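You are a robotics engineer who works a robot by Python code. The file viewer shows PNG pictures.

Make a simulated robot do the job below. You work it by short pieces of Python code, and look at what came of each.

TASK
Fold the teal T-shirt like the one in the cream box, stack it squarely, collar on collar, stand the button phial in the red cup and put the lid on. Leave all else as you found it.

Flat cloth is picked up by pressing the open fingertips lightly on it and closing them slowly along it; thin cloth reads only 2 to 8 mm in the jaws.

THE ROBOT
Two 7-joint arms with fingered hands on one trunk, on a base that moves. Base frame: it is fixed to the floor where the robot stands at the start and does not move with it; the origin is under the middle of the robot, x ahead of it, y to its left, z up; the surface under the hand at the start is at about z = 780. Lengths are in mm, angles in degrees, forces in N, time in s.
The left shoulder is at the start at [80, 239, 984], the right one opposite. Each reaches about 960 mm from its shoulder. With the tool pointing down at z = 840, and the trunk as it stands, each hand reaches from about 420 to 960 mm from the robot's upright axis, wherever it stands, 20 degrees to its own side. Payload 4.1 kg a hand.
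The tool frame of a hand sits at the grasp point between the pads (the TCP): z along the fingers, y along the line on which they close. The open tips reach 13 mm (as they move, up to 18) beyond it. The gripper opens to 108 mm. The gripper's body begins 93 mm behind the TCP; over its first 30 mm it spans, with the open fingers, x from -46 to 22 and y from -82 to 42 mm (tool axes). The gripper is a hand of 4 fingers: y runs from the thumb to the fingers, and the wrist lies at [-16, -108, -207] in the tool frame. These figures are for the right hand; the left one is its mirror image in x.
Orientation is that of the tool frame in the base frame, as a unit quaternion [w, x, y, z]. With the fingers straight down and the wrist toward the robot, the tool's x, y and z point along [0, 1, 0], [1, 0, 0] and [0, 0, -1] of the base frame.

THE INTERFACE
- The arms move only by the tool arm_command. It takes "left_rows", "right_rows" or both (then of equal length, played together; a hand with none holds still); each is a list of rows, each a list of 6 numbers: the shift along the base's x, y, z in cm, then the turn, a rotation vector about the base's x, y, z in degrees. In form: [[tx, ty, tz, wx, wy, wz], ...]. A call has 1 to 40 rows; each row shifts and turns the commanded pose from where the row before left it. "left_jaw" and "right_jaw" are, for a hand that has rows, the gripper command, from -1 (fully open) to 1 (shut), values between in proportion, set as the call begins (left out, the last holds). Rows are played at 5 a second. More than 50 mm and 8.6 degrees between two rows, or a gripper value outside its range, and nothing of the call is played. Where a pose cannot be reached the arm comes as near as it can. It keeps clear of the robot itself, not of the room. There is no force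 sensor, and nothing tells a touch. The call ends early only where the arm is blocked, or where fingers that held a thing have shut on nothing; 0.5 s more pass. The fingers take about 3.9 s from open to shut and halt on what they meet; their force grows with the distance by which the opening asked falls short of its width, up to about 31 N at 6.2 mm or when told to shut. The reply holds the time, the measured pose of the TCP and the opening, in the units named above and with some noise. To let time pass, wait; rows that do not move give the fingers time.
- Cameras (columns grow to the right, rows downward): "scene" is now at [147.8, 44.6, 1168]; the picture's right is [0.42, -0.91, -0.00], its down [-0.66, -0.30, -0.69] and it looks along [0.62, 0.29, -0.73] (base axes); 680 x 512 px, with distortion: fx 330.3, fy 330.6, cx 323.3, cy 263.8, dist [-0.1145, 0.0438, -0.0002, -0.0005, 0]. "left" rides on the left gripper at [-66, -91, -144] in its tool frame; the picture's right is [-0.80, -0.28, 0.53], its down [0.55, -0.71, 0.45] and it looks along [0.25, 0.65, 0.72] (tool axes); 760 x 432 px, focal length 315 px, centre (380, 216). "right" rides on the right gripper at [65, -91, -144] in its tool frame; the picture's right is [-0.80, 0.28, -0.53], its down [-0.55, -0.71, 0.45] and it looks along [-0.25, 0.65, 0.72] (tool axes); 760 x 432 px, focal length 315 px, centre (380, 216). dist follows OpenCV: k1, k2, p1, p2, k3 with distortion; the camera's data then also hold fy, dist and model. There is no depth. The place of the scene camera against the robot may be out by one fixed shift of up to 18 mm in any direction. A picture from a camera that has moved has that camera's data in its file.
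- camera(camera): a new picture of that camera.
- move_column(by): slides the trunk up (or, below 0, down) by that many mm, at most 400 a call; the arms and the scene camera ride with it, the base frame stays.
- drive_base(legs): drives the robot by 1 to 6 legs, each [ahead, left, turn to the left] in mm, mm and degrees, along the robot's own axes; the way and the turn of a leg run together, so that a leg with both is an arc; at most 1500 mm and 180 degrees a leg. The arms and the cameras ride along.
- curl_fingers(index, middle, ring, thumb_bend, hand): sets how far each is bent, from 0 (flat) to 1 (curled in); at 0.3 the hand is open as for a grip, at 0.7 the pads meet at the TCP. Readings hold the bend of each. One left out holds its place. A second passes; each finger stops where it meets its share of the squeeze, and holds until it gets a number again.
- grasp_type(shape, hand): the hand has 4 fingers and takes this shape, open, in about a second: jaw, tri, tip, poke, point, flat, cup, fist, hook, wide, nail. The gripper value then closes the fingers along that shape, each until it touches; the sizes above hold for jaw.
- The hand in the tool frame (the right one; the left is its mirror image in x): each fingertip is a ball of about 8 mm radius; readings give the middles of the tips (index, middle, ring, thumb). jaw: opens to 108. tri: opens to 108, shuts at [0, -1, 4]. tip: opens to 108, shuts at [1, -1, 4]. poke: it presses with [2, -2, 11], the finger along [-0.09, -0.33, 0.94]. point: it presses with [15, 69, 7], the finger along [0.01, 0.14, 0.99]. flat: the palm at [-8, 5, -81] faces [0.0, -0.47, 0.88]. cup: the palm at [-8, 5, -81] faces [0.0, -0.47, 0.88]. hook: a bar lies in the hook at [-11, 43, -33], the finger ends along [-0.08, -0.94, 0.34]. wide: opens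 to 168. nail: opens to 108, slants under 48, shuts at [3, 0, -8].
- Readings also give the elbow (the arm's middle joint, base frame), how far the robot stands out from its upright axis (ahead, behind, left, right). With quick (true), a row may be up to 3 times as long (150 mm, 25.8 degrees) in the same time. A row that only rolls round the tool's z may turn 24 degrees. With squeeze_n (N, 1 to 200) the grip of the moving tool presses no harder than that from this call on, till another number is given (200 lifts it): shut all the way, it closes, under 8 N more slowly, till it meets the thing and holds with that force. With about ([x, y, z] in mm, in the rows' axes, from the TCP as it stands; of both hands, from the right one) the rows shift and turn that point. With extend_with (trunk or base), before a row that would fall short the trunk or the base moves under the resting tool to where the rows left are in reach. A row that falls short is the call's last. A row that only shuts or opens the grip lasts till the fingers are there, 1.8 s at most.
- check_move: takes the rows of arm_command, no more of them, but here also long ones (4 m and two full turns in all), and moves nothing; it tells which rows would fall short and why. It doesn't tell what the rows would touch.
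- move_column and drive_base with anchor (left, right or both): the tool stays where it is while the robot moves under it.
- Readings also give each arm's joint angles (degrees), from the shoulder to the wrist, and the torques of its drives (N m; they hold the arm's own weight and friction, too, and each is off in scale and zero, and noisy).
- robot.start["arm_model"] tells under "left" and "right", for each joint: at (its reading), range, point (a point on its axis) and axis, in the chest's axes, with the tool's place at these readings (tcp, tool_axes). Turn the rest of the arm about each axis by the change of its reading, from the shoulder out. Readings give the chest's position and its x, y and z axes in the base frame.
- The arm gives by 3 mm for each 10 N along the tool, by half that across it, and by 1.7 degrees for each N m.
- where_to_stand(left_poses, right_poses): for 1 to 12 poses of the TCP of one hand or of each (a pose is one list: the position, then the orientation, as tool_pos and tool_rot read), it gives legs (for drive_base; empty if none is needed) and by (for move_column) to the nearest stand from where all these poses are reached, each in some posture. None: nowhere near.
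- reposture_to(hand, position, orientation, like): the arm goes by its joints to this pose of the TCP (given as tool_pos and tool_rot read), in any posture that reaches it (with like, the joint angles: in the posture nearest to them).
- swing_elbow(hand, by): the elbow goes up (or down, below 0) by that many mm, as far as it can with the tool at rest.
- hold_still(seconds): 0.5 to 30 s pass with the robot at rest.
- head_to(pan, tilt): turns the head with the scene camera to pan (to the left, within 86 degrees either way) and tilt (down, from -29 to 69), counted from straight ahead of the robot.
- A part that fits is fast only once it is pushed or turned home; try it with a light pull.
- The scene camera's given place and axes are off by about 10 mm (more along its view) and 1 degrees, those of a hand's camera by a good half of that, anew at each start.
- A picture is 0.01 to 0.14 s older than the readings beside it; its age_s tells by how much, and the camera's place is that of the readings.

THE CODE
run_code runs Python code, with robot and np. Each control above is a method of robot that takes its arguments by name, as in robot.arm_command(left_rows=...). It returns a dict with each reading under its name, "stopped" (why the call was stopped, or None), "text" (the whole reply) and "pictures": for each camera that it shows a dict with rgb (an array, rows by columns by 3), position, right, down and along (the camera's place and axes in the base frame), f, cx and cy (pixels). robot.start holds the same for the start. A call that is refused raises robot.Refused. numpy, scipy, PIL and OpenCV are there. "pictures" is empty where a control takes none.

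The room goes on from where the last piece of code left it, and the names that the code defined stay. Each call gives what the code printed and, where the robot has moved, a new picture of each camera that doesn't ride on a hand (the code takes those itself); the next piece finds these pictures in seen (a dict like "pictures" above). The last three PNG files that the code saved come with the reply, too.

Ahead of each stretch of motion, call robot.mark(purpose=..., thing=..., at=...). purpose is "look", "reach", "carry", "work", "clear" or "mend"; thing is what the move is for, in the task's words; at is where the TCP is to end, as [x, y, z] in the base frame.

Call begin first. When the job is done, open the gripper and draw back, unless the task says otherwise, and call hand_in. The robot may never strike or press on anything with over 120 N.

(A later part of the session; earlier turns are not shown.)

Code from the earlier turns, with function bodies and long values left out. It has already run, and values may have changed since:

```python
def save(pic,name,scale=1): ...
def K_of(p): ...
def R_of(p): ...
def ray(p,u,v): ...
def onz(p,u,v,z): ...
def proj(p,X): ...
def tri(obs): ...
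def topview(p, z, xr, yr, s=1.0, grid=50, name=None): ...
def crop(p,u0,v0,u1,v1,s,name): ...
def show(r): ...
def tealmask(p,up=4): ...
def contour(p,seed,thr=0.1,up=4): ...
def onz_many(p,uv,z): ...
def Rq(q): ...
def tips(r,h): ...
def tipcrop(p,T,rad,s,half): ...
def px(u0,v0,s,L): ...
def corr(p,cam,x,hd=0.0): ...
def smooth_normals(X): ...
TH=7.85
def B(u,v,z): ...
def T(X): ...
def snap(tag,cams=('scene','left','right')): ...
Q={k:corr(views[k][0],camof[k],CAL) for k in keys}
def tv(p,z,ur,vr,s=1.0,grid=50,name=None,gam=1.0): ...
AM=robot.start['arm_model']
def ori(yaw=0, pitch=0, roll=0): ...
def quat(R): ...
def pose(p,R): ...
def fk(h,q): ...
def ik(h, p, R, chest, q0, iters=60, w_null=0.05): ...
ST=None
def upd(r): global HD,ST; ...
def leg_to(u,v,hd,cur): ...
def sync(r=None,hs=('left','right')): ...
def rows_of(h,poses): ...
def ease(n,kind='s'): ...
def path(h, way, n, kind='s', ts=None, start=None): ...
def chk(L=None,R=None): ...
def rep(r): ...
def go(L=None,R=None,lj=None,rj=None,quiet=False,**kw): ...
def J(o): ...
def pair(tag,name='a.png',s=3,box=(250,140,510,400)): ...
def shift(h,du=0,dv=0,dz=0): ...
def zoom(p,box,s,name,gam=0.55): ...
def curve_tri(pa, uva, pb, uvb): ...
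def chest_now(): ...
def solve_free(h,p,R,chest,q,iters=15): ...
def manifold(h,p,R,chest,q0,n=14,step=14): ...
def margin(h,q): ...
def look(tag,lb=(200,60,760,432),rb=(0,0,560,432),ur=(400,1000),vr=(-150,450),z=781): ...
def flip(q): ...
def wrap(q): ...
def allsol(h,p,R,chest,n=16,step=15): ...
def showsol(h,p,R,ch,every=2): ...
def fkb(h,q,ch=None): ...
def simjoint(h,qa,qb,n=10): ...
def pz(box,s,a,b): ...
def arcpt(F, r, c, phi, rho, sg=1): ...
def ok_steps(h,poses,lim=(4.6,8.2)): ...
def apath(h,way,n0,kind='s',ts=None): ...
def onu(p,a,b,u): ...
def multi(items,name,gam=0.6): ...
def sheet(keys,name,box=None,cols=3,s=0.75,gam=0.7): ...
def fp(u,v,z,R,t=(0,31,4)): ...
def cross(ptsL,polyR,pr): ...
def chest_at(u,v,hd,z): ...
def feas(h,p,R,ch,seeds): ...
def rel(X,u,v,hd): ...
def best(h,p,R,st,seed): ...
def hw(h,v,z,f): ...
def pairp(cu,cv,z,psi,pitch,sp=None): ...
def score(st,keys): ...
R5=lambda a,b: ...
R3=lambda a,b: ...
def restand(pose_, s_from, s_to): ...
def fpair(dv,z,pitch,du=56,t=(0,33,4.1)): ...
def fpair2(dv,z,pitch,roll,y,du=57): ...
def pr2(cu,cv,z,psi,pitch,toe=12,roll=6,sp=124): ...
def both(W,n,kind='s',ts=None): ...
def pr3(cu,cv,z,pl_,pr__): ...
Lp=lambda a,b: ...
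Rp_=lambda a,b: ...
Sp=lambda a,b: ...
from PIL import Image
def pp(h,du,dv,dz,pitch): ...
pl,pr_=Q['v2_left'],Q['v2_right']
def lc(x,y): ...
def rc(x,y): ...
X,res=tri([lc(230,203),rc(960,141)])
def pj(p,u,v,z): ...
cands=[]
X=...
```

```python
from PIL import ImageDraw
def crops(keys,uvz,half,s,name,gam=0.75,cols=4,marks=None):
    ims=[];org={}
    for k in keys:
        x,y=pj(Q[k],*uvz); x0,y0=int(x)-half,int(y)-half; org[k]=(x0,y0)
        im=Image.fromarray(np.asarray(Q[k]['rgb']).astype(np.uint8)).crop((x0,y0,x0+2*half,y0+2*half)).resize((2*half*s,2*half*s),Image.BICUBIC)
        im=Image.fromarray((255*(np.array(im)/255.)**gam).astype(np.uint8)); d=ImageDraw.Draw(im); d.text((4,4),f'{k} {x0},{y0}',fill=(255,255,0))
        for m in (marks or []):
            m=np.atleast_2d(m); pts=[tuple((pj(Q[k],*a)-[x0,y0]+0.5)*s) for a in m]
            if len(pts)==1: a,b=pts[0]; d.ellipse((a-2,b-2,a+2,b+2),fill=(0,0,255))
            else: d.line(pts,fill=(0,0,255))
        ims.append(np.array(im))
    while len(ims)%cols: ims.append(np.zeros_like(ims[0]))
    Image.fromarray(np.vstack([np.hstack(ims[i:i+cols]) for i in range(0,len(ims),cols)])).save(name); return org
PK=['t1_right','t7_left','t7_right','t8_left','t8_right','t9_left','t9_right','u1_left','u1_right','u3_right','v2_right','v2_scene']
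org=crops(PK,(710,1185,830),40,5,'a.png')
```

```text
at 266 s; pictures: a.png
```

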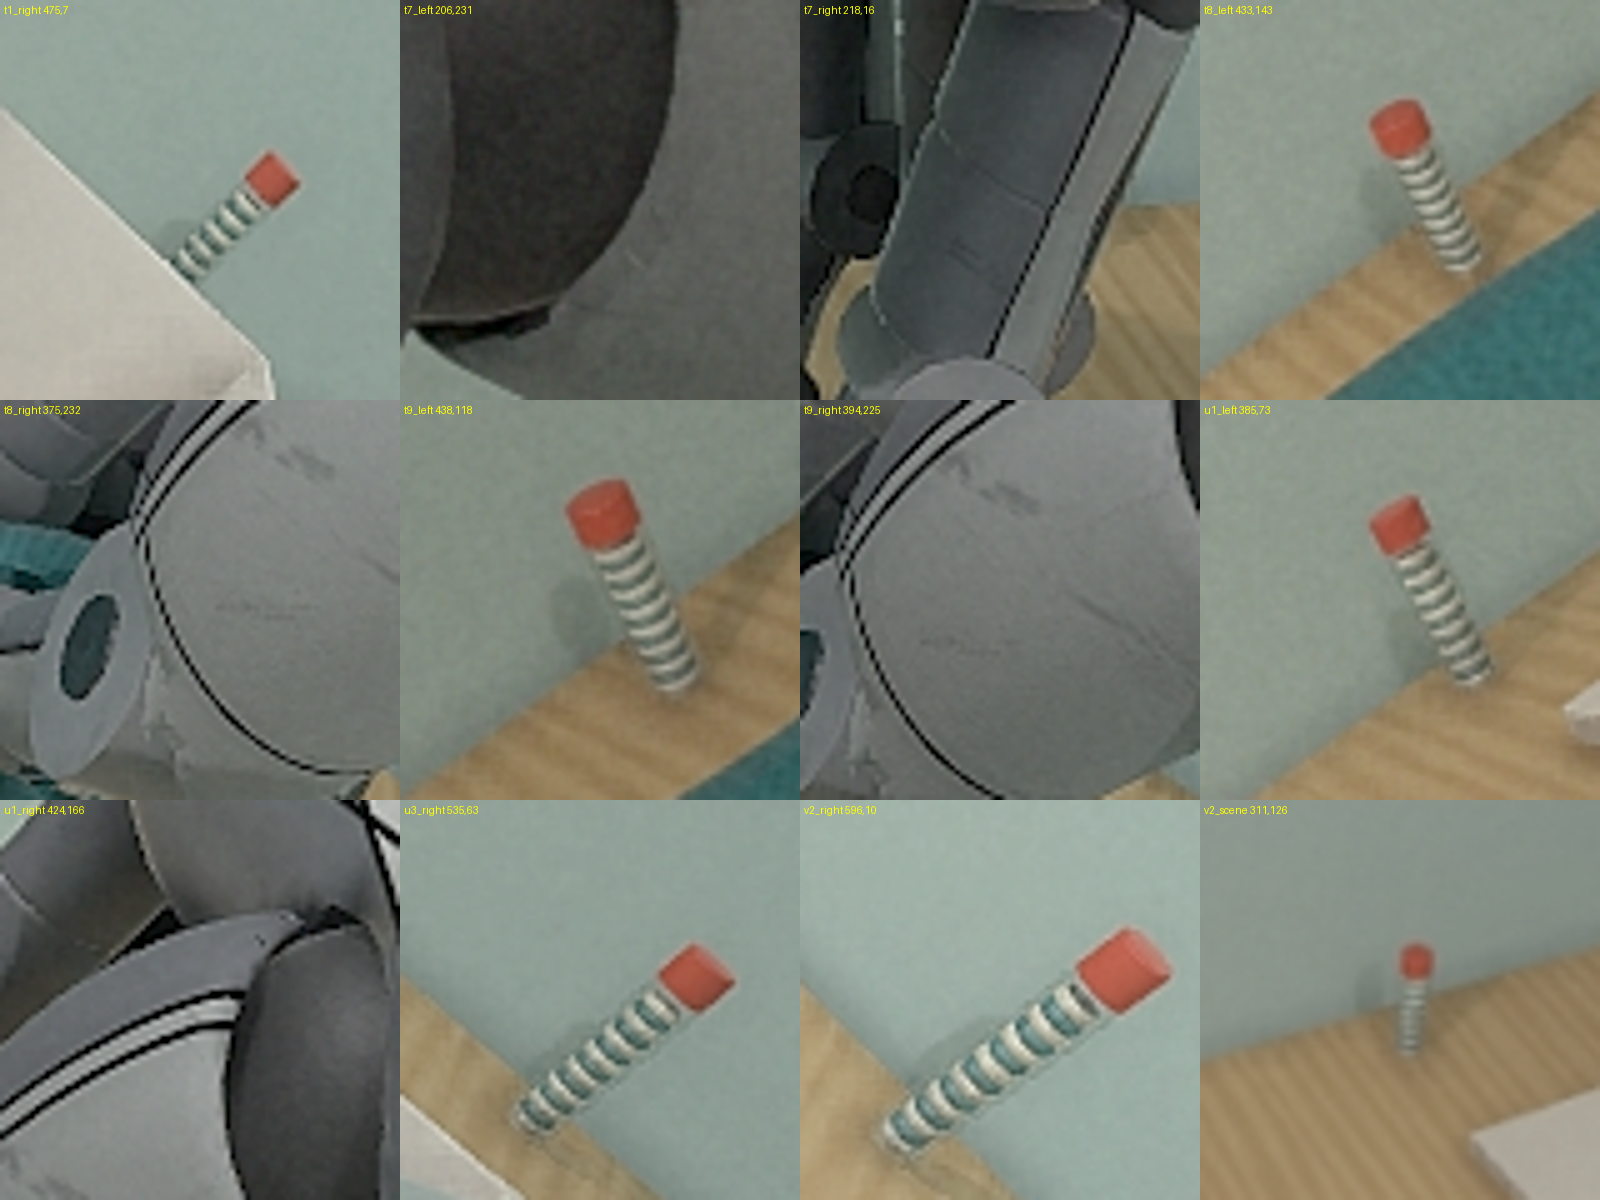

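```python
def ob(k,X,Y,keys=PK,half=40,s=5,cols=4,org_=None):
    o=(org_ or org)[k]; return (Q[k],o[0]+(X%(2*half*s))/s-0.5,o[1]+(Y%(2*half*s))/s-0.5)
cap=[ob('t1_right',272,180),ob('t8_left',1401,128),ob('t9_left',603,514),ob('u1_left',1400,525),ob('u3_right',697,978),ob('v2_right',1124,970)]
X,res=tri(cap); print('cap',T(X),res)
X,res=tri(cap[1:]); print('cap',T(X),res)
foot=[ob('t8_left',1466,266),ob('t9_left',680,682),ob('u1_left',1477,680),ob('u3_right',528,1121),ob('v2_right',895,1140)]
X,res=tri(foot); print('foot',T(X),res)
print([T(onz(*o,780)).round(1).tolist() for o in foot], T(onz(*ob('v2_scene',1410,1051),780)))
# wall line
print('wall',[T(onz(*ob('t9_left',x,y),780)).round().tolist() for x,y in [(410,787),(790,522)]],[T(onz(*ob('t8_left',x,y),780)).round().tolist() for x,y in [(1205,372),(1595,98)]])
cands=[]
for k,p in Q.items():
    X=B(843,900,815); d=X-np.array(p['position'])
    if d@np.array(p['along'])<=0 or 'scene' in k: continue
    x,y=pj(p,843,900,815); H,Wd=np.asarray(p['rgb']).shape[:2]
    if 15<x<Wd-15 and 15<y<H-15: cands.append((k,int(x),int(y),int(np.linalg.norm(d)),T(p['position']).round().tolist()))
for c in cands: print(c)
HK=[c[0] for c in cands][-11:]+['v2_scene']
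orgH=crops(HK,(843,900,815),66,3,'a.png')
```

```text
cap [ 728.6 1196.6  855.5] [0.9 0.3 0.3 1.6 0.5 0.6]
cap [ 728.2 1195.4  856.1] [0.3 0.2 1.4 0.6 0.9]
foot [ 726.6 1191.4  778.6] [1.  0.3 1.3 0.2 1.3]
[[724.7, 1188.2, 780.0], [725.9, 1189.5, 780.0], [725.7, 1191.0, 780.0], [725.7, 1186.9, 780.0], [725.9, 1183.7, 780.0]] [ 721.7 1193.7  780. ]
wall [[626.0, 1248.0, 780.0], [822.0, 1241.0, 780.0]] [[605.0, 1247.0, 780.0], [842.0, 1241.0, 780.0]]
('left', 83, 391, 752, [486.0, 282.0, 1055.0])
('a_left', 220, 397, 864, [486.0, 282.0, 1304.0])
('b_left', 277, 337, 762, [519.0, 414.0, 1305.0])
('i_right', 546, 50, 1139, [486.0, -162.0, 1022.0])
('j0_right', 570, 30, 1125, [485.0, -159.0, 950.0])
('j_right', 573, 30, 1118, [484.0, -150.0, 952.0])
('k_right', 570, 52, 1144, [436.0, -160.0, 960.0])
('l_right', 570, 52, 1144, [436.0, -160.0, 960.0])
('m0_right', 570, 52, 1144, [436.0, -160.0, 960.0])
('m_right', 570, 52, 1144, [436.0, -160.0, 961.0])
('n_right', 575, 56, 1149, [416.0, -158.0, 958.0])
('s4_right', 552, 54, 1154, [458.0, -173.0, 994.0])
('s5_right', 566, 30, 1131, [453.0, -153.0, 951.0])
('s6_right', 566, 30, 1130, [453.0, -152.0, 952.0])
('s7_right', 585, 49, 984, [459.0, 37.0, 1092.0])
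('s9_right', 582, 98, 839, [464.0, 169.0, 982.0])
('t1_right', 560, 139, 771, [465.0, 248.0, 981.0])
('t2_right', 390, 94, 739, [465.0, 355.0, 1141.0])
('t7_left', 349, 176, 741, [287.0, 714.0, 1268.0])
('t7_right', 375, 143, 762, [299.0, 644.0, 1284.0])
('t8_left', 653, 187, 614, [485.0, 578.0, 1197.0])
('t9_left', 723, 147, 519, [486.0, 664.0, 1109.0])
('u1_left', 586, 79, 568, [485.0, 510.0, 1022.0])
('u1_right', 527, 330, 535, [575.0, 489.0, 1031.0])
('u2_right', 588, 236, 567, [570.0, 434.0, 989.0])
('u3_right', 628, 229, 571, [570.0, 427.0, 985.0])
('v0_right', 628, 229, 571, [570.0, 427.0, 985.0])
('v1_right', 624, 229, 577, [571.0, 422.0, 993.0])
('v2_right', 668, 199, 577, [561.0, 437.0, 1013.0])
at 266 s; pictures: a.png
```

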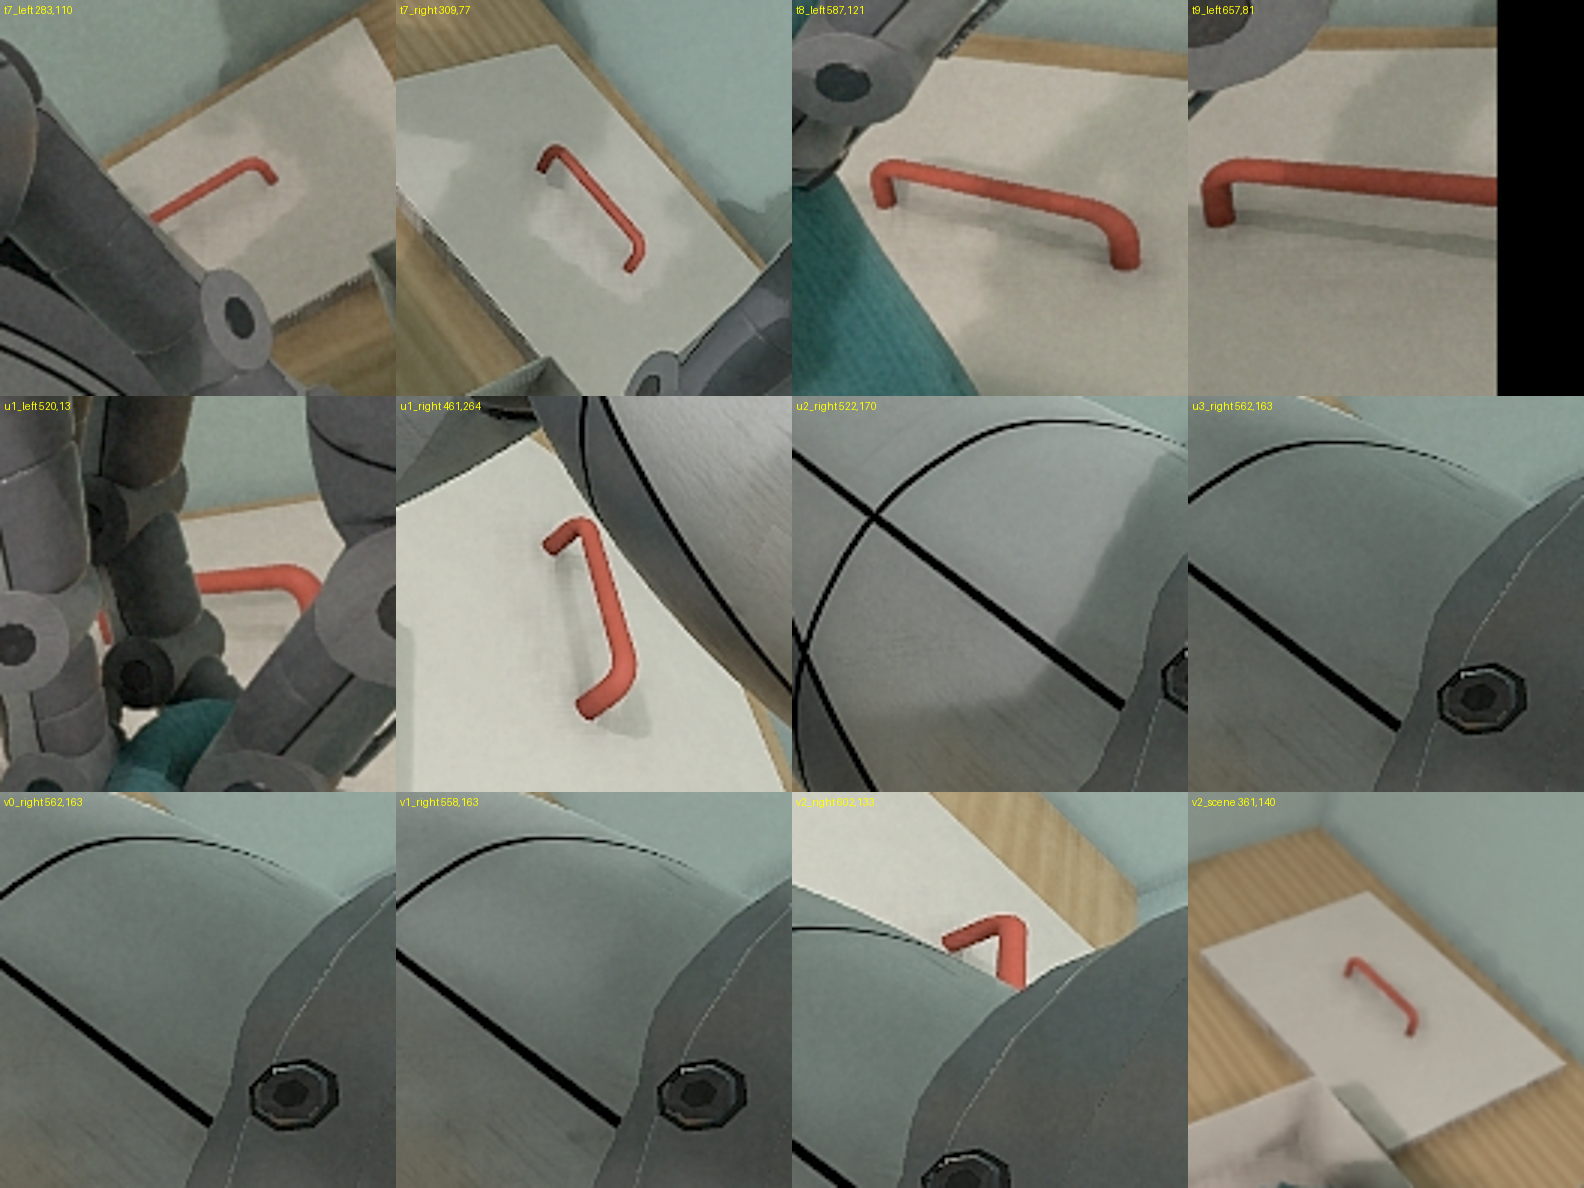

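```python
def oh(k,X,Y): return ob(k,X,Y,half=66,s=3,org_=orgH)
fl=[oh('t7_right',542,169),oh('t8_left',885,204),oh('t9_left',1220,222),oh('u1_right',550,548),oh('v2_right',948,945)]
fr=[oh('t7_left',274,181),oh('t7_right',629,269),oh('t8_left',1126,264),oh('u1_right',586,712)]
for n,o in (('L foot',fl),('R foot',fr)):
    X,res=tri(o); print(n,T(X),res)
# bar: rays cut with plane u=843.5
def onu(o,u):
    a,w=ray(*o); a,w=T(a),T(np.array(w)*1000)/1000; return (a+w*(u-a[0])/w[0]).round(1)
for k,pts in (('t8_left',[(950,175),(1050,199)]),('t9_left',[(1300,175),(1480,190)]),('u1_right',[(600,575),(618,635)]),('t7_right',[(585,180),(620,220)]),('t7_left',[(180,203),(230,174)]),('u1_left',[(210,583),(260,578)])):
    print(k,[onu(oh(k,*p),843.5).tolist() for p in pts])
print('bar thick',onu(oh('t9_left',1400,171),843.5),onu(oh('t9_left',1400,196),843.5))
# cup
def circ(u,v,z,r): return np.array([[u+r*np.cos(a),v+r*np.sin(a),z] for a in np.linspace(0,2*np.pi,40)])
CK=['v2_left','v2_right','v1_left','v1_right','t2_left','t7_right']
orgC=crops(CK,(612.5,472.5,815),50,5,'a.png',0.5,3,marks=[circ(612.5,472.5,827,16.4),circ(612.5,472.5,827,13.2),circ(612.5,472.5,783,16.4)])
o2=crops(['t8_left','t9_left','u1_left','u3_right','v2_right','v2_scene'],(727,1192,825),40,6,'b.png',0.8,3,marks=[circ(727,1192,864,11),circ(727,1192,847,11),circ(727,1192,780,10)])
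```

```text
L foot [842.  957.4 793. ] [2.3 2.1 1.3 0.1 1.2]
R foot [845.7 846.  794. ] [0.1 1.4 2.1 0.7]
t8_left [[843.5, 920.2, 824.9], [843.5, 874.4, 825.0]]
t9_left [[843.5, 928.1, 821.3], [843.5, 875.3, 823.3]]
u1_right [[843.5, 912.7, 819.7], [843.5, 869.5, 821.7]]
t7_right [[843.5, 917.7, 819.0], [843.5, 874.0, 820.4]]
t7_left [[843.5, 915.2, 822.2], [843.5, 869.5, 823.0]]
u1_left [[843.5, 893.4, 822.0], [843.5, 867.9, 822.9]]
bar thick [843.5 896.8 827.8] [843.5 897.1 816.9]
at 266 s; pictures: a.png, b.png
```

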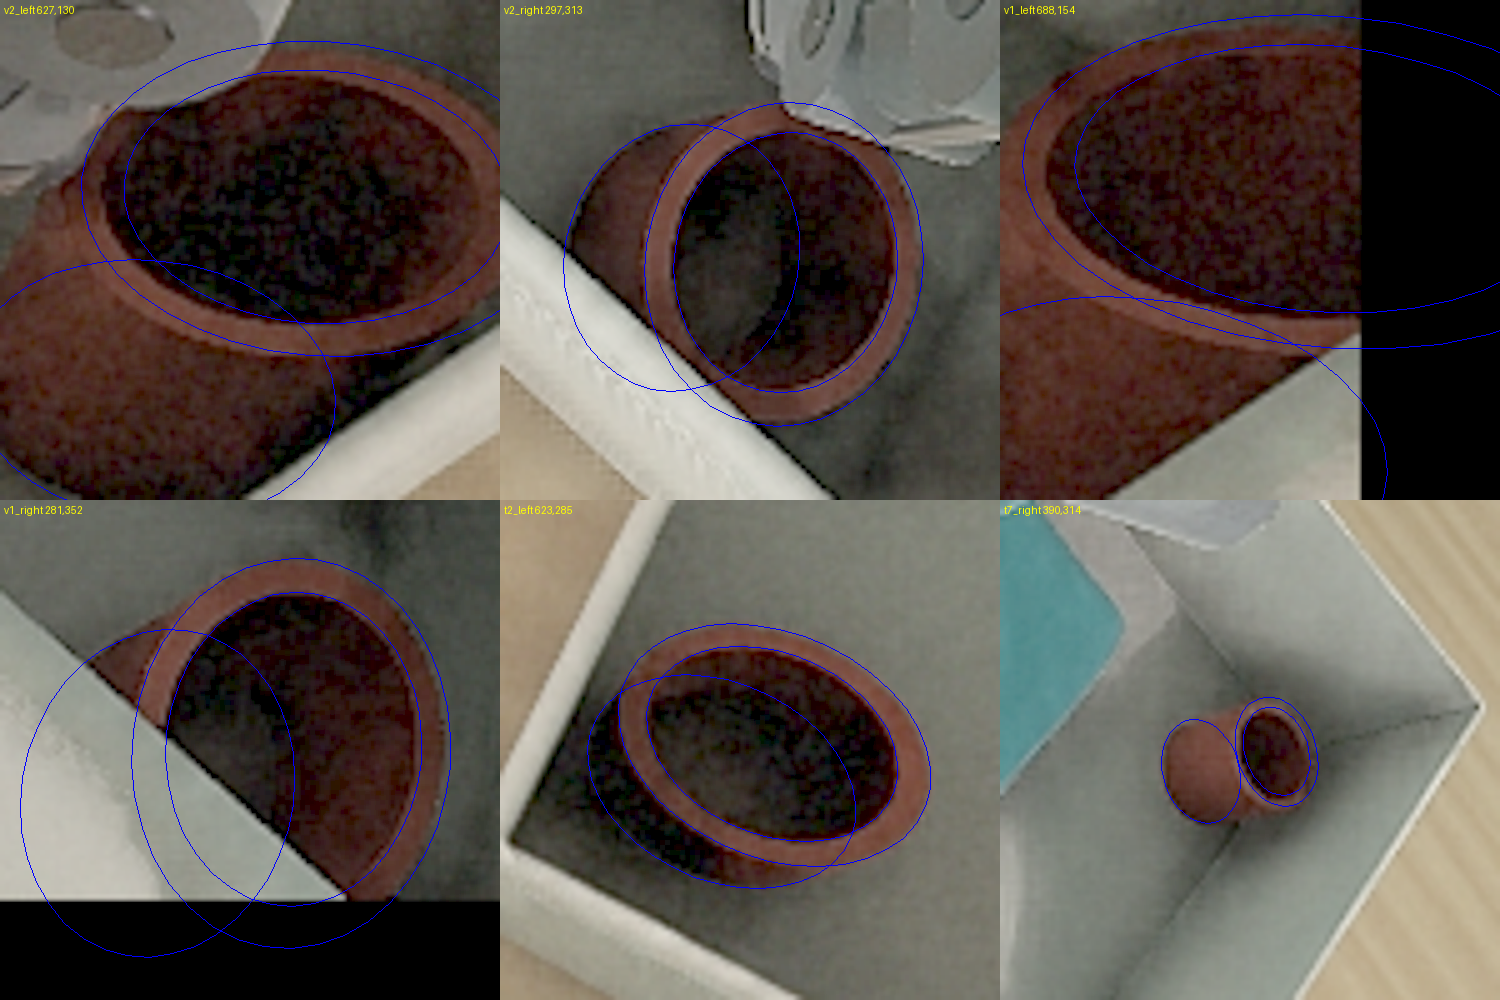

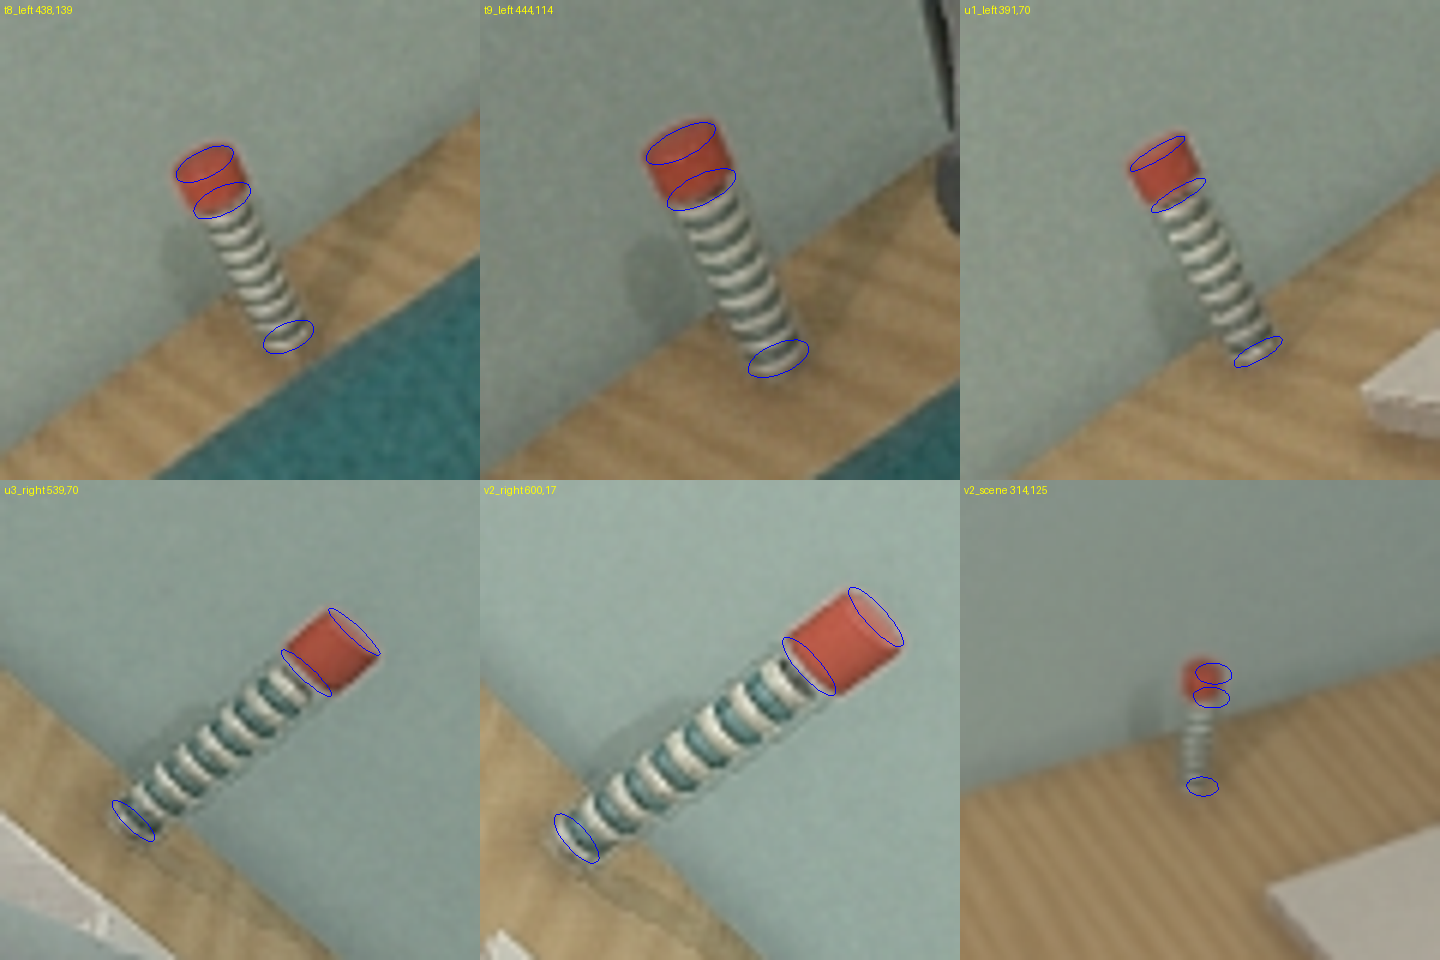

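```python
print(ST.keys()); 
for k in ST:
    if k not in('pictures','text') and 'left_' not in k and 'right_' not in k: print(k,ST[k])
def ontool(o,h,x,r=None):
    r=r or ST; p=np.array(r[h+'_tool_pos']); R=Rq(r[h+'_tool_rot']); a,w=ray(*o); a=R.T@(a-p); w=R.T@w
    return (a+w*(x-a[0])/w[0]).round(1)
print('right index DIP',ontool(lc(652,282),'right',18),'PIP',ontool(lc(598,190),'right',19),'PIP rim',ontool(lc(570,186),'right',19),'DIP rim',ontool(lc(628,275),'right',18),'tip',ontool(lc(718,312),'right',9))
print('thumb IP',ontool(lc(1033,314),'right',7),ontool(lc(1094,314),'right',7),'MCP',ontool(lc(1127,143),'right',8),ontool(lc(1232,143),'right',8))
print('left index DIP',ontool(rc(657,297),'left',-18),'PIP',ontool(rc(703,218),'left',-19),'thumb IP',ontool(rc(344,330),'left',-7),'MCP',ontool(rc(297,198),'left',-8))
```

```text
dict_keys(['stopped', 'text', 'time_s', 'left_tool_pos', 'left_tool_rot', 'left_opening', 'left_shape', 'left_bend', 'left_fingertips', 'left_joint angles', 'left_joint torques', 'left_elbow', 'right_tool_pos', 'right_tool_rot', 'right_opening', 'right_shape', 'right_bend', 'right_fingertips', 'right_joint angles', 'right_joint torques', 'right_elbow', "left joints allow a turn about the tool's z of", "right joints allow a turn about the tool's z of", 'trunk travel left (down, up)', 'robot x, y, heading', 'stands out', 'chest position', 'chest axes', 'head pan, tilt', 'pictures'])
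stopped None
time_s 265.5
left joints allow a turn about the tool's z of [290.0, -50.0]
right joints allow a turn about the tool's z of [30.0, -60.0]
trunk travel left (down, up) [-898.0, 42.0]
robot x, y, heading [32.6, 207.2, 53.4]
stands out [670.0, 290.0, 310.0, 460.0]
chest position [36.5, 210.3, 1391.3]
chest axes [[0.5925, 0.8056, -0.0042], [-0.8056, 0.5925, 0.0011], [0.0033, 0.0027, 1.0]]
head pan, tilt [17.9, 51.9]
right index DIP [ 18.   35.5 -11.9] PIP [ 19.   43.4 -37.4] PIP rim [ 19.  52. -37.] DIP rim [ 18.   42.7 -11.9] tip [ 9.  25.9  3.1]
thumb IP [  7.  -36.5 -17.7] [  7.  -44.3 -20.6] MCP [  8.  -41.9 -51.6] [  8.  -51.7 -52.8]
left index DIP [-18.   36.7  -9.6] PIP [-19.   43.9 -35.4] thumb IP [ -7.  -36.4 -16.2] MCP [ -8.  -41.  -49.8]
at 266 s; pictures: none, as the robot has not moved
```

```python
pts=np.array(AM['left']['point']); print(pts.round(), np.linalg.norm(np.diff(pts,axis=0),axis=1).round())
K={'phial':(B(727,1192,857),ori(93,11,-3)),'cup':(B(612.5,472.5,863),ori(10,11,-3)),'handle':(B(843.7,901.5,820),ori(0,0,0)),'box':(B(528.5,613.5,910),ori(0,0,0))}
q0=np.array(ST['left_joint angles'],float)
import time; t0=time.time()
seeds=[q0,np.array([50,30,-60,50,0,-70,60.])]
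for st in [(100,400,0),(100,400,15),(130,420,20),(160,420,25),(160,420,10),(130,420,35)]:
    for z in (1150,1270,1390):
        out=[]
        for n,(p,R) in K.items():
            f=[x for x in feas('left',p,R,chest_at(*st,z),seeds[1:]) if x[2][3][2]>950]
            out.append((n,int(f[0][0]),f[0][1].round().astype(int).tolist()) if f else (n,None))
        print(st,z,out)
print(time.time()-t0)
```

```text
[[ 66. 165.   1.]
 [ 76. 237.   3.]
 [105. 346. -20.]
 [198. 596. -58.]
 [271. 539.   2.]
 [411. 420. 146.]
 [445. 420. 103.]] [ 74. 115. 270. 110. 234.  55.]
(100, 400, 0) 1150 [('phial', 48, [65, 75, -97, 64, 56, -67, 116]), ('cup', 5, [62, 42, -88, 138, 15, -107, 116]), ('handle', 64, [45, 65, -50, 79, 61, -48, 28]), ('box', -12, [106, 73, -141, 157, 15, -68, 126])]
(100, 400, 0) 1270 [('phial', 45, [54, 62, -95, 47, 55, -58, 118]), ('cup', 19, [27, 29, -69, 121, -13, -96, 87]), ('handle', 65, [48, 59, -71, 67, 62, -28, 33]), ('box', 0, [89, 60, -145, 144, -3, -71, 139])]
(100, 400, 0) 1390 [('phial', None), ('cup', 41, [10, 19, -58, 101, -28, -73, 79]), ('handle', 36, [51, 43, -87, 38, 93, -14, 8]), ('box', 17, [-15, 2, -18, 126, -10, -76, 12])]
(100, 400, 15) 1150 [('phial', 39, [74, 47, -100, 41, 60, -66, 106]), ('cup', 16, [71, 28, -92, 128, 19, -98, 112]), ('handle', 60, [70, 46, -78, 63, 74, -39, 24]), ('box', -2, [117, 50, -140, 146, 18, -55, 134])]
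(100, 400, 15) 1270 [('phial', None), ('cup', 28, [71, 23, -109, 116, 11, -86, 125]), ('handle', 42, [69, 34, -97, 44, 93, -23, 14]), ('box', 7, [23, 35, -55, 136, 9, -94, 58])]
(100, 400, 15) 1390 [('phial', None), ('cup', 39, [36, 18, -87, 95, -13, -76, 98]), ('handle', None), ('box', 25, [-2, 9, -36, 119, -7, -77, 23])]
(130, 420, 20) 1150 [('phial', 44, [75, 47, -98, 53, 54, -71, 112]), ('cup', 16, [81, 20, -99, 128, 23, -97, 122]), ('handle', 65, [70, 42, -78, 69, 67, -41, 30]), ('box', -3, [120, 41, -138, 147, 18, -56, 140])]
(130, 420, 20) 1270 [('phial', 24, [70, 30, -121, 26, 75, -53, 111]), ('cup', 27, [80, 14, -117, 116, 15, -86, 135]), ('handle', 51, [66, 33, -88, 53, 71, -28, 27]), ('box', 7, [25, 29, -61, 137, 6, -97, 57])]
(130, 420, 20) 1390 [('phial', None), ('cup', 36, [43, 13, -98, 95, -10, -79, 106]), ('handle', None), ('box', 25, [-4, 6, -42, 119, -11, -78, 21])]
(160, 420, 25) 1150 [('phial', 43, [77, 44, -98, 56, 53, -72, 113]), ('cup', 14, [81, 15, -100, 129, 23, -98, 122]), ('handle', 62, [71, 39, -79, 71, 65, -42, 31]), ('box', -4, [122, 36, -137, 148, 16, -56, 143])]
(160, 420, 25) 1270 [('phial', 31, [69, 31, -106, 34, 58, -59, 113]), ('cup', 26, [80, 9, -117, 117, 15, -87, 134]), ('handle', 53, [67, 30, -89, 56, 67, -28, 30]), ('box', 6, [25, 27, -65, 138, 5, -98, 56])]
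(160, 420, 25) 1390 [('phial', None), ('cup', 33, [43, 11, -101, 96, -11, -79, 105]), ('handle', None), ('box', 23, [-5, 6, -46, 120, -11, -77, 19])]
(160, 420, 10) 1150 [('phial', 41, [69, 70, -96, 75, 51, -74, 121]), ('cup', 5, [73, 28, -98, 139, 20, -109, 125]), ('handle', 56, [48, 57, -52, 87, 53, -53, 32]), ('box', -14, [113, 52, -144, 159, 12, -70, 141])]
(160, 420, 10) 1270 [('phial', 47, [58, 60, -94, 62, 46, -66, 125]), ('cup', 17, [80, 21, -123, 126, 15, -95, 146]), ('handle', 69, [41, 47, -51, 75, 47, -44, 28]), ('box', -2, [15, 38, -60, 147, -1, -100, 62])]
(160, 420, 10) 1390 [('phial', 27, [55, 39, -119, 30, 67, -46, 125]), ('cup', 36, [16, 17, -74, 101, -28, -78, 85]), ('handle', 50, [49, 40, -84, 53, 53, -17, 40]), ('box', 16, [-19, -2, -29, 127, -16, -75, 8])]
(130, 420, 35) 1150 [('phial', None), ('cup', 25, [88, 7, -100, 118, 26, -86, 118]), ('handle', 30, [81, 10, -82, 32, 91, -40, 3]), ('box', 8, [126, 26, -133, 136, 19, -43, 141])]
(130, 420, 35) 1270 [('phial', None), ('cup', 26, [63, 4, -101, 104, 7, -83, 105]), ('handle', None), ('box', 16, [33, 17, -67, 127, 10, -94, 51])]
(130, 420, 35) 1390 [('phial', None), ('cup', 23, [48, 1, -104, 86, -6, -71, 102]), ('handle', None), ('box', 32, [13, 10, -60, 111, -3, -77, 33])]
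2.129608392715454
at 266 s; pictures: none, as the robot has not moved
```

```python
W=[(pp('left',0,-21,8,-10),pp('right',0,-21,8,-10)),(pp('left',-6,-16,70,-6),pp('right',6,-18,70,-6)),(pp('left',-25,5,140,0),pp('right',18,-25,140,0))]
L,R=both(W,10,'s',ts=[1.3,3.2,5.5])
c=chk(L,R)
if 'every row' in c['text']:
    robot.mark(purpose='clear',thing='teal T-shirt',at=list(L[-1][0]))
    r=go(L,R)
    snap('v3')
    zoom(Q['v3_left'],(200,0,760,432),2.3,'a.png',0.6);zoom(Q['v3_right'],(0,0,560,432),2.3,'b.png',0.6)
    zoom(Q['v3_scene'],(300,210,500,390),5,'c.png',0.6)
```

```text
left_rows 10 max step 2.8 1.83
right_rows 10 max step 2.79 1.83
every row is in reach
left fingertips at the last pose, as now bent (base frame): [[372.0, 616.0, 973.0], [353.0, 616.0, 972.0], [335.0, 618.0, 974.0], [360.0, 562.0, 974.0]]
right fingertips at the last pose, as now bent (base frame): [[511.0, 611.0, 974.0], [528.0, 619.0, 972.0], [544.0, 626.0, 973.0], [542.0, 566.0, 974.0]]
t 268.4 stopped None
left uvz [439.4 534.5 977.3] err [0.3 0.2 0.4] rerr [-0.   0.2 -0.2] open 38.2 elbow [ 132.  659. 1153.] q [50, 15, -82, 110, 18, -115, 132]
    tips [[-9.2, 26.5, 4.9], [10.4, 27.2, 3.8], [27.7, 28.3, 0.6], [2.3, -27.6, 3.3]] z [973.3 972.4 973.8 973.8]
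right uvz [606.  512.2 977.4] err [0.2 0.3 0.5] rerr [ 0.1 -0.1 -0. ] open 39.4 elbow [ 667.  177. 1430.] q [85, 55, -128, 102, 39, 3, 52]
    tips [[9.0, 27.3, 3.7], [-9.8, 27.3, 4.6], [-26.7, 27.7, 1.2], [-2.2, -26.6, 3.2]] z [974.7 971.8 973.5 974. ]
at 268 s; pictures: scene, a.png, b.png, c.png
```

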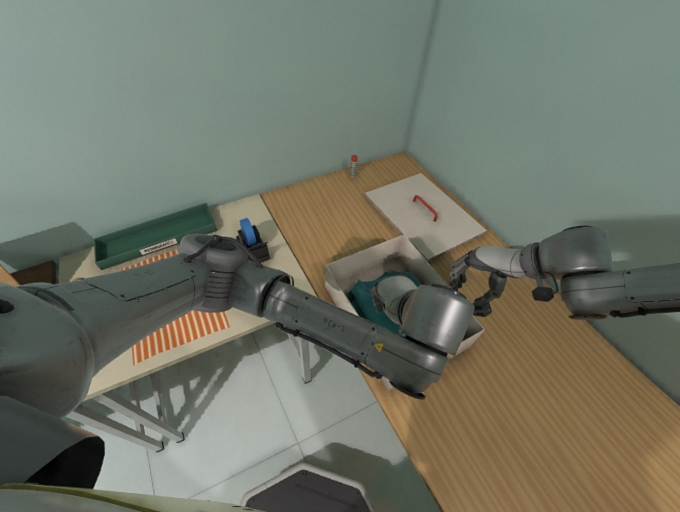

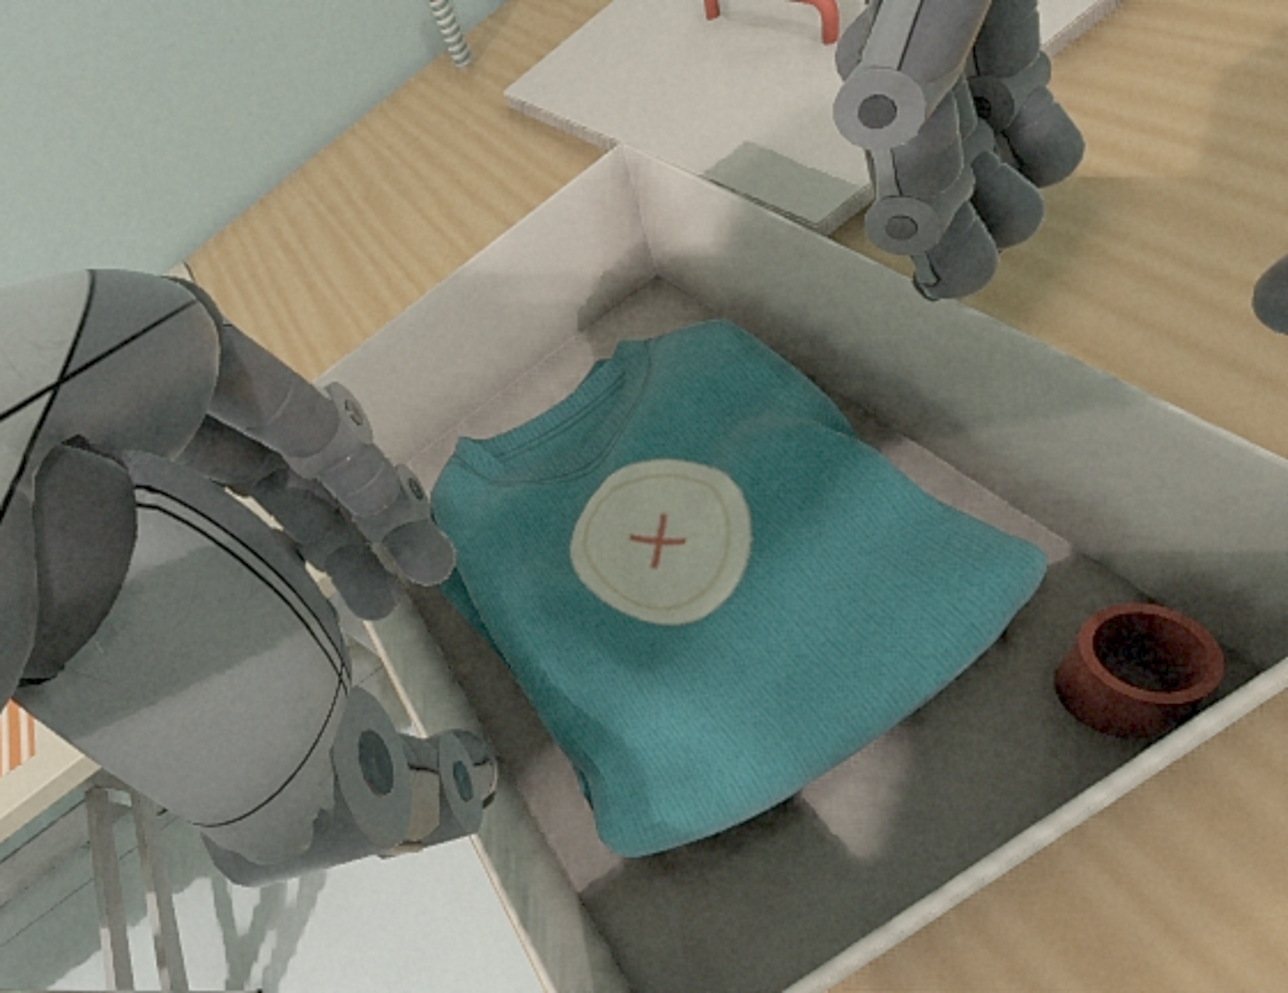

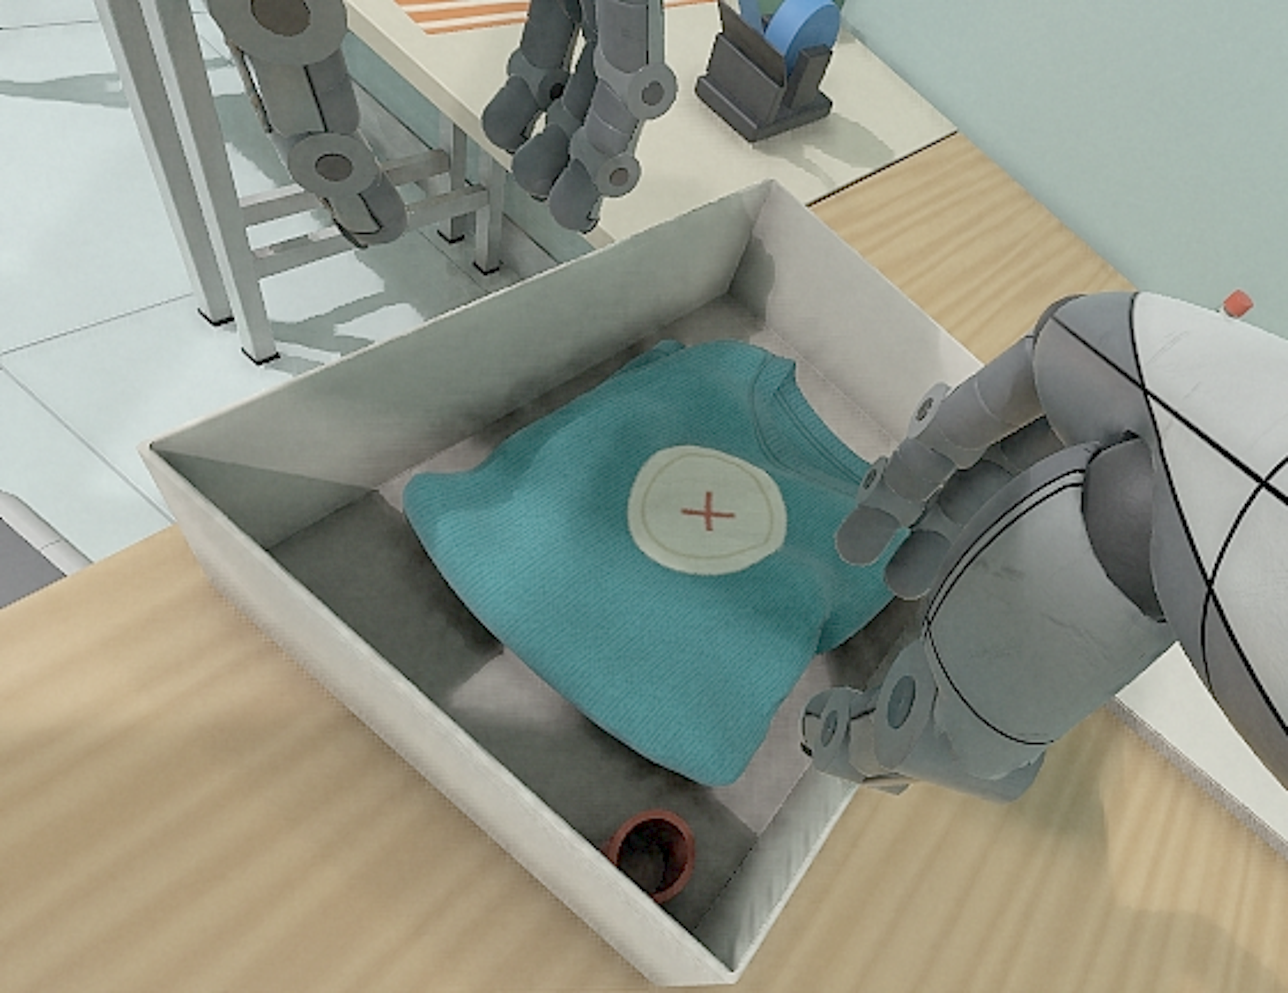

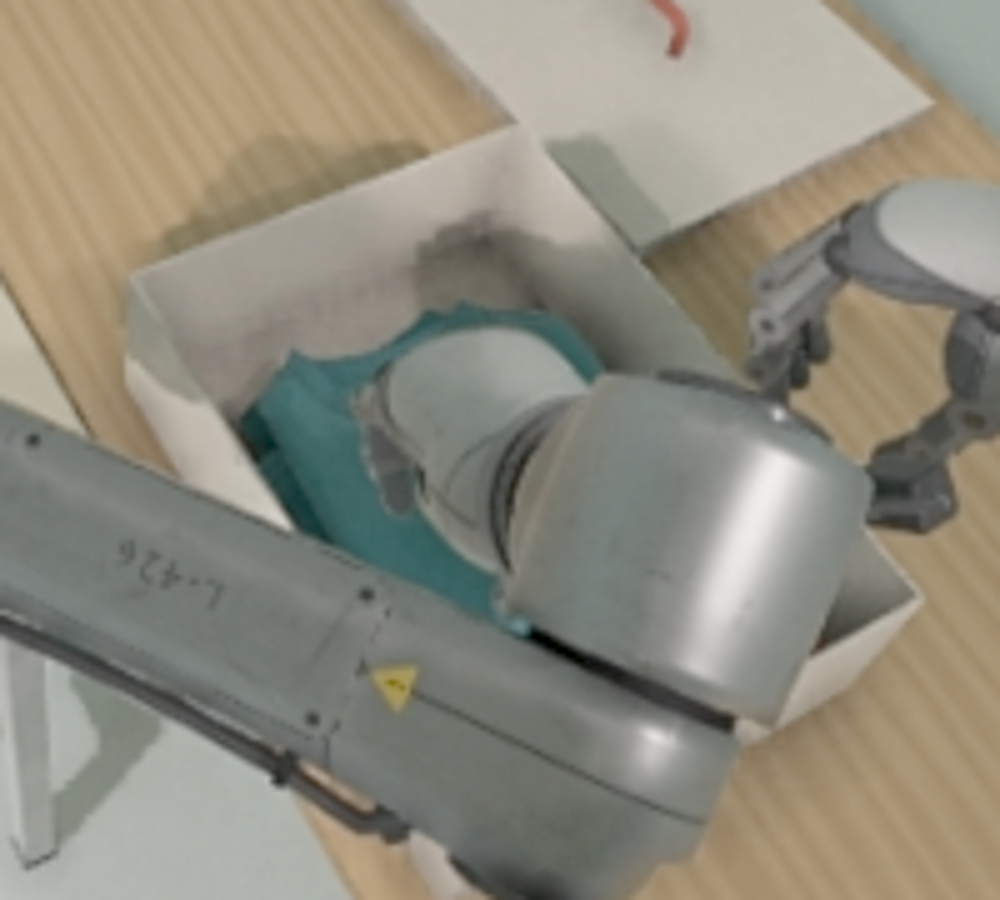

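```python
pl,pr_=Q['v3_left'],Q['v3_right']
print('legs',[T(onz(*rc(x,y),0)).round().tolist() for x,y in [(260,358),(215,320),(487,268),(452,237)]])
for n,o in dict(print_=[lc(659,540),rc(709,511)],collar_near=[lc(460,437),rc(794,360)],fold_far=[lc(1045,560),rc(728,784)],fold_near=[lc(612,850),rc(405,490)],
  boxFL=[lc(622,147),(Q['t7_right'],309+(545-396)/3,77+358/3)]).items():
    X,res=tri(o); print(n,T(X),res)
print('box rim',[T(onz(*o,880)).round(1).tolist() for o in [lc(622,146),rc(138,446),rc(775,180),rc(737,984)]])
import cv2
def warp(p,z,ur,vr,s):
    us=np.arange(ur[1],ur[0],-1/s); vs=np.arange(vr[1],vr[0],-1/s); U,V=np.meshgrid(us,vs,indexing='ij')
    a=np.radians(TH); X=np.stack([U*np.cos(a)-V*np.sin(a),U*np.sin(a)+V*np.cos(a),np.broadcast_to(z,U.shape)],-1).reshape(-1,3)
    uv=proj(p,X).reshape(U.shape+(2,)).astype(np.float32)
    return cv2.remap(np.asarray(p['rgb']).astype(np.uint8),uv[...,0],uv[...,1],cv2.INTER_LINEAR)
ur,vr=(400,660),(440,790)
out=[]
for p in (pl,pr_):
    im=warp(p,815,ur,vr,2.2); im=(255*(im/255.)**0.6).astype(np.uint8); im=np.ascontiguousarray(im)
    mo=[(443,532),(480,524),(530,521),(580,523),(612,527),(617,540),(618,715),(580,740),(565,728),(530,724),(495,728),(480,742),(442,720),(443,532)]
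    cv2.polylines(im,[np.array([[(vr[1]-v)*2.2,(ur[1]-u)*2.2] for u,v in mo],np.int32)],False,(255,0,0),1)
    out.append(im)
Image.fromarray(np.hstack(out)).save('a.png')
```

```text
legs [[-266.0, 803.0, 0.0], [-356.0, 801.0, 0.0], [-267.0, 1212.0, 0.0], [-356.0, 1212.0, 0.0]]
print_ [526.4 606.5 822.4] [0. 0.]
collar_near [486.1 743.1 810.8] [0.1 0.1]
fold_far [619.5 512.1 821.9] [0. 0.]
fold_near [433.8 514.4 821.2] [0.6 0.6]
boxFL [648.9 780.2 876.5] [0.7 0.7]
box rim [[647.7, 776.8, 880.0], [406.2, 449.8, 880.0], [410.0, 778.2, 880.0], [653.0, 449.7, 880.0]]
at 268 s; pictures: a.png
```

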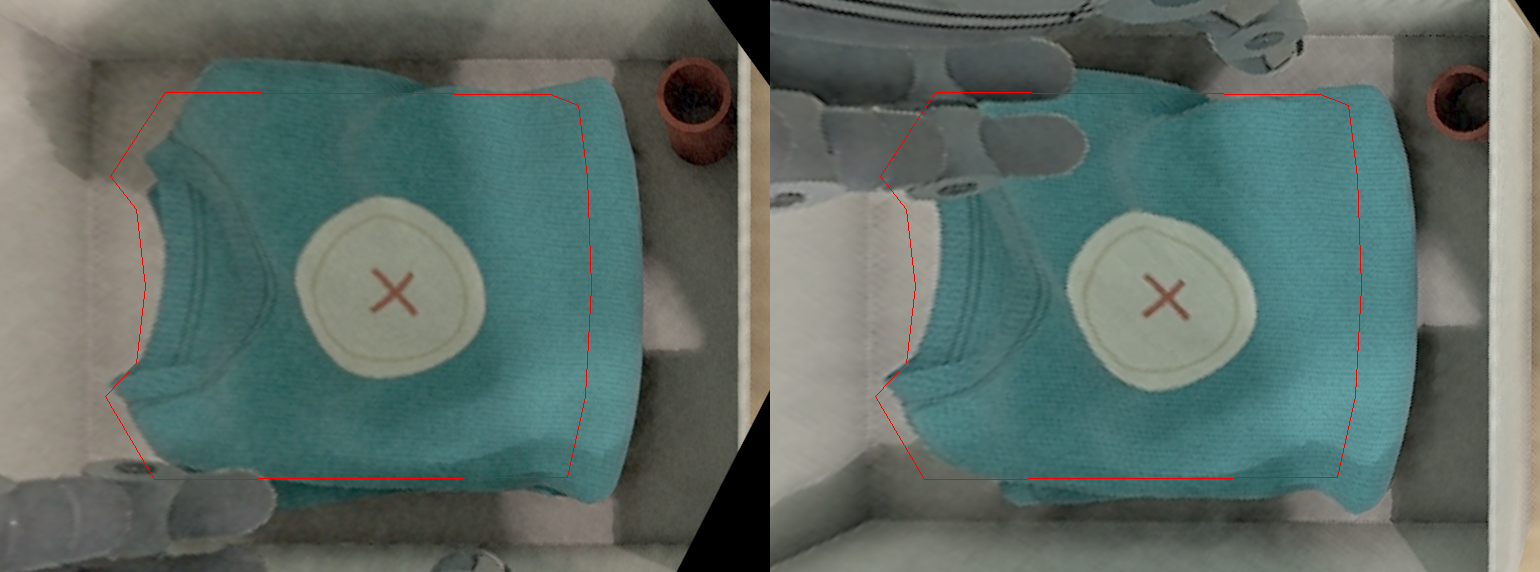

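```python
K={'nudge':(B(595,690,822),ori(55,-8,0)),'phial':(B(727,1192,857),ori(93,11,-3)),'cup':(B(612.5,472.5,863),ori(10,11,-3)),'cupup':(B(612.5,472.5,990),ori(10,11,-3)),'handle':(B(843.7,901.5,820),ori(0,0,0)),'box':(B(528.5,613.5,910),ori(0,0,0)),'boxup':(B(528.5,613.5,945),ori(0,0,0))}
for st in [(150,415,8),(165,420,10),(165,420,15),(140,420,2),(180,420,15),(180,420,20),(120,420,-5)]:
    out=[]
    for n,(p,R) in K.items():
        f=[x for x in feas('left',p,R,chest_at(*st,1391),seeds[1:]) if x[2][3][2]>950]
        out.append((n,int(f[0][0])) if f else (n,None))
    print(st,out)
print([ (k,np.round(T(Q[k]['position'])).tolist(), np.round(Q[k]['along'],2).tolist()) for k in Q if 'scene' in k and Q[k]['along'][2]<-0.88][:3])
print(robot.start['text'][:1500])
```

```text
(150, 415, 8) [('nudge', 29), ('phial', None), ('cup', 37), ('cupup', 25), ('handle', 49), ('box', 16), ('boxup', 12)]
(165, 420, 10) [('nudge', 28), ('phial', 30), ('cup', 36), ('cupup', 24), ('handle', 52), ('box', 16), ('boxup', 11)]
(165, 420, 15) [('nudge', 29), ('phial', None), ('cup', 36), ('cupup', 25), ('handle', 45), ('box', 18), ('boxup', 14)]
(140, 420, 2) [('nudge', 28), ('phial', 33), ('cup', 38), ('cupup', 24), ('handle', 53), ('box', 15), ('boxup', 10)]
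(180, 420, 15) [('nudge', 28), ('phial', 25), ('cup', 37), ('cupup', 24), ('handle', 50), ('box', 17), ('boxup', 12)]
(180, 420, 20) [('nudge', 29), ('phial', None), ('cup', 36), ('cupup', 25), ('handle', 42), ('box', 19), ('boxup', 15)]
(120, 420, -5) [('nudge', 28), ('phial', 32), ('cup', 38), ('cupup', 23), ('handle', 54), ('box', 14), ('boxup', 9)]
[]
time_s: 0.0
left_tool_pos: [527.4, 406.5, 916.0]
left_tool_rot: [0.0, 0.707, 0.707, -0.001]
left_opening: 107.6
left_shape: jaw
left_bend: [0.3, 0.3, 0.3, 0.3]
left_fingertips: [[-8.4, 61.1, 4.0], [9.7, 61.9, 4.8], [27.2, 62.3, 0.1], [7.5, -61.3, 1.4]]
left_joint angles: [27.5, 74.8, 4.5, 132.7, 72.1, -97.6, 47.1]
left_joint torques: [12.86, 14.01, 8.05, -1.24, -1.21, 0.71, 0.03]
left_elbow: [202.0, 598.0, 921.0]
right_tool_pos: [555.4, -84.0, 919.2]
right_tool_rot: [0.0, 0.707, 0.707, -0.001]
right_opening: 108.0
right_shape: jaw
right_bend: [0.3, 0.3, 0.3, 0.3]
right_fingertips: [[9.1, 61.3, 3.7], [-10.2, 61.4, 4.0], [-27.9, 61.2, 0.2], [-6.9, -60.9, 1.3]]
right_joint angles: [88.9, 53.8, -55.3, 112.9, -110.0, 96.3, -105.8]
right_joint torques: [24.55, 8.38, 9.14, -3.47, 0.16, -0.61, 0.03]
right_elbow: [415.0, -428.0, 1074.0]
trunk travel left (down, up): [-488.0, 452.0]
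robot x, y, heading: [2.1, 0.0, 0.2]
stands out: [640.0, 290.0, 680.0, 500.0]
chest position: [3.6, 1.1, 981.0]
chest axes: [[1.0, 0.0, -0.0036], [0.0, 1.0, -0.0011], [0.0036, 0.0011, 1.0]]
head pan, tilt: [24.8, 46.4]
at 268 s; pictures: none, as the robot has not moved
```

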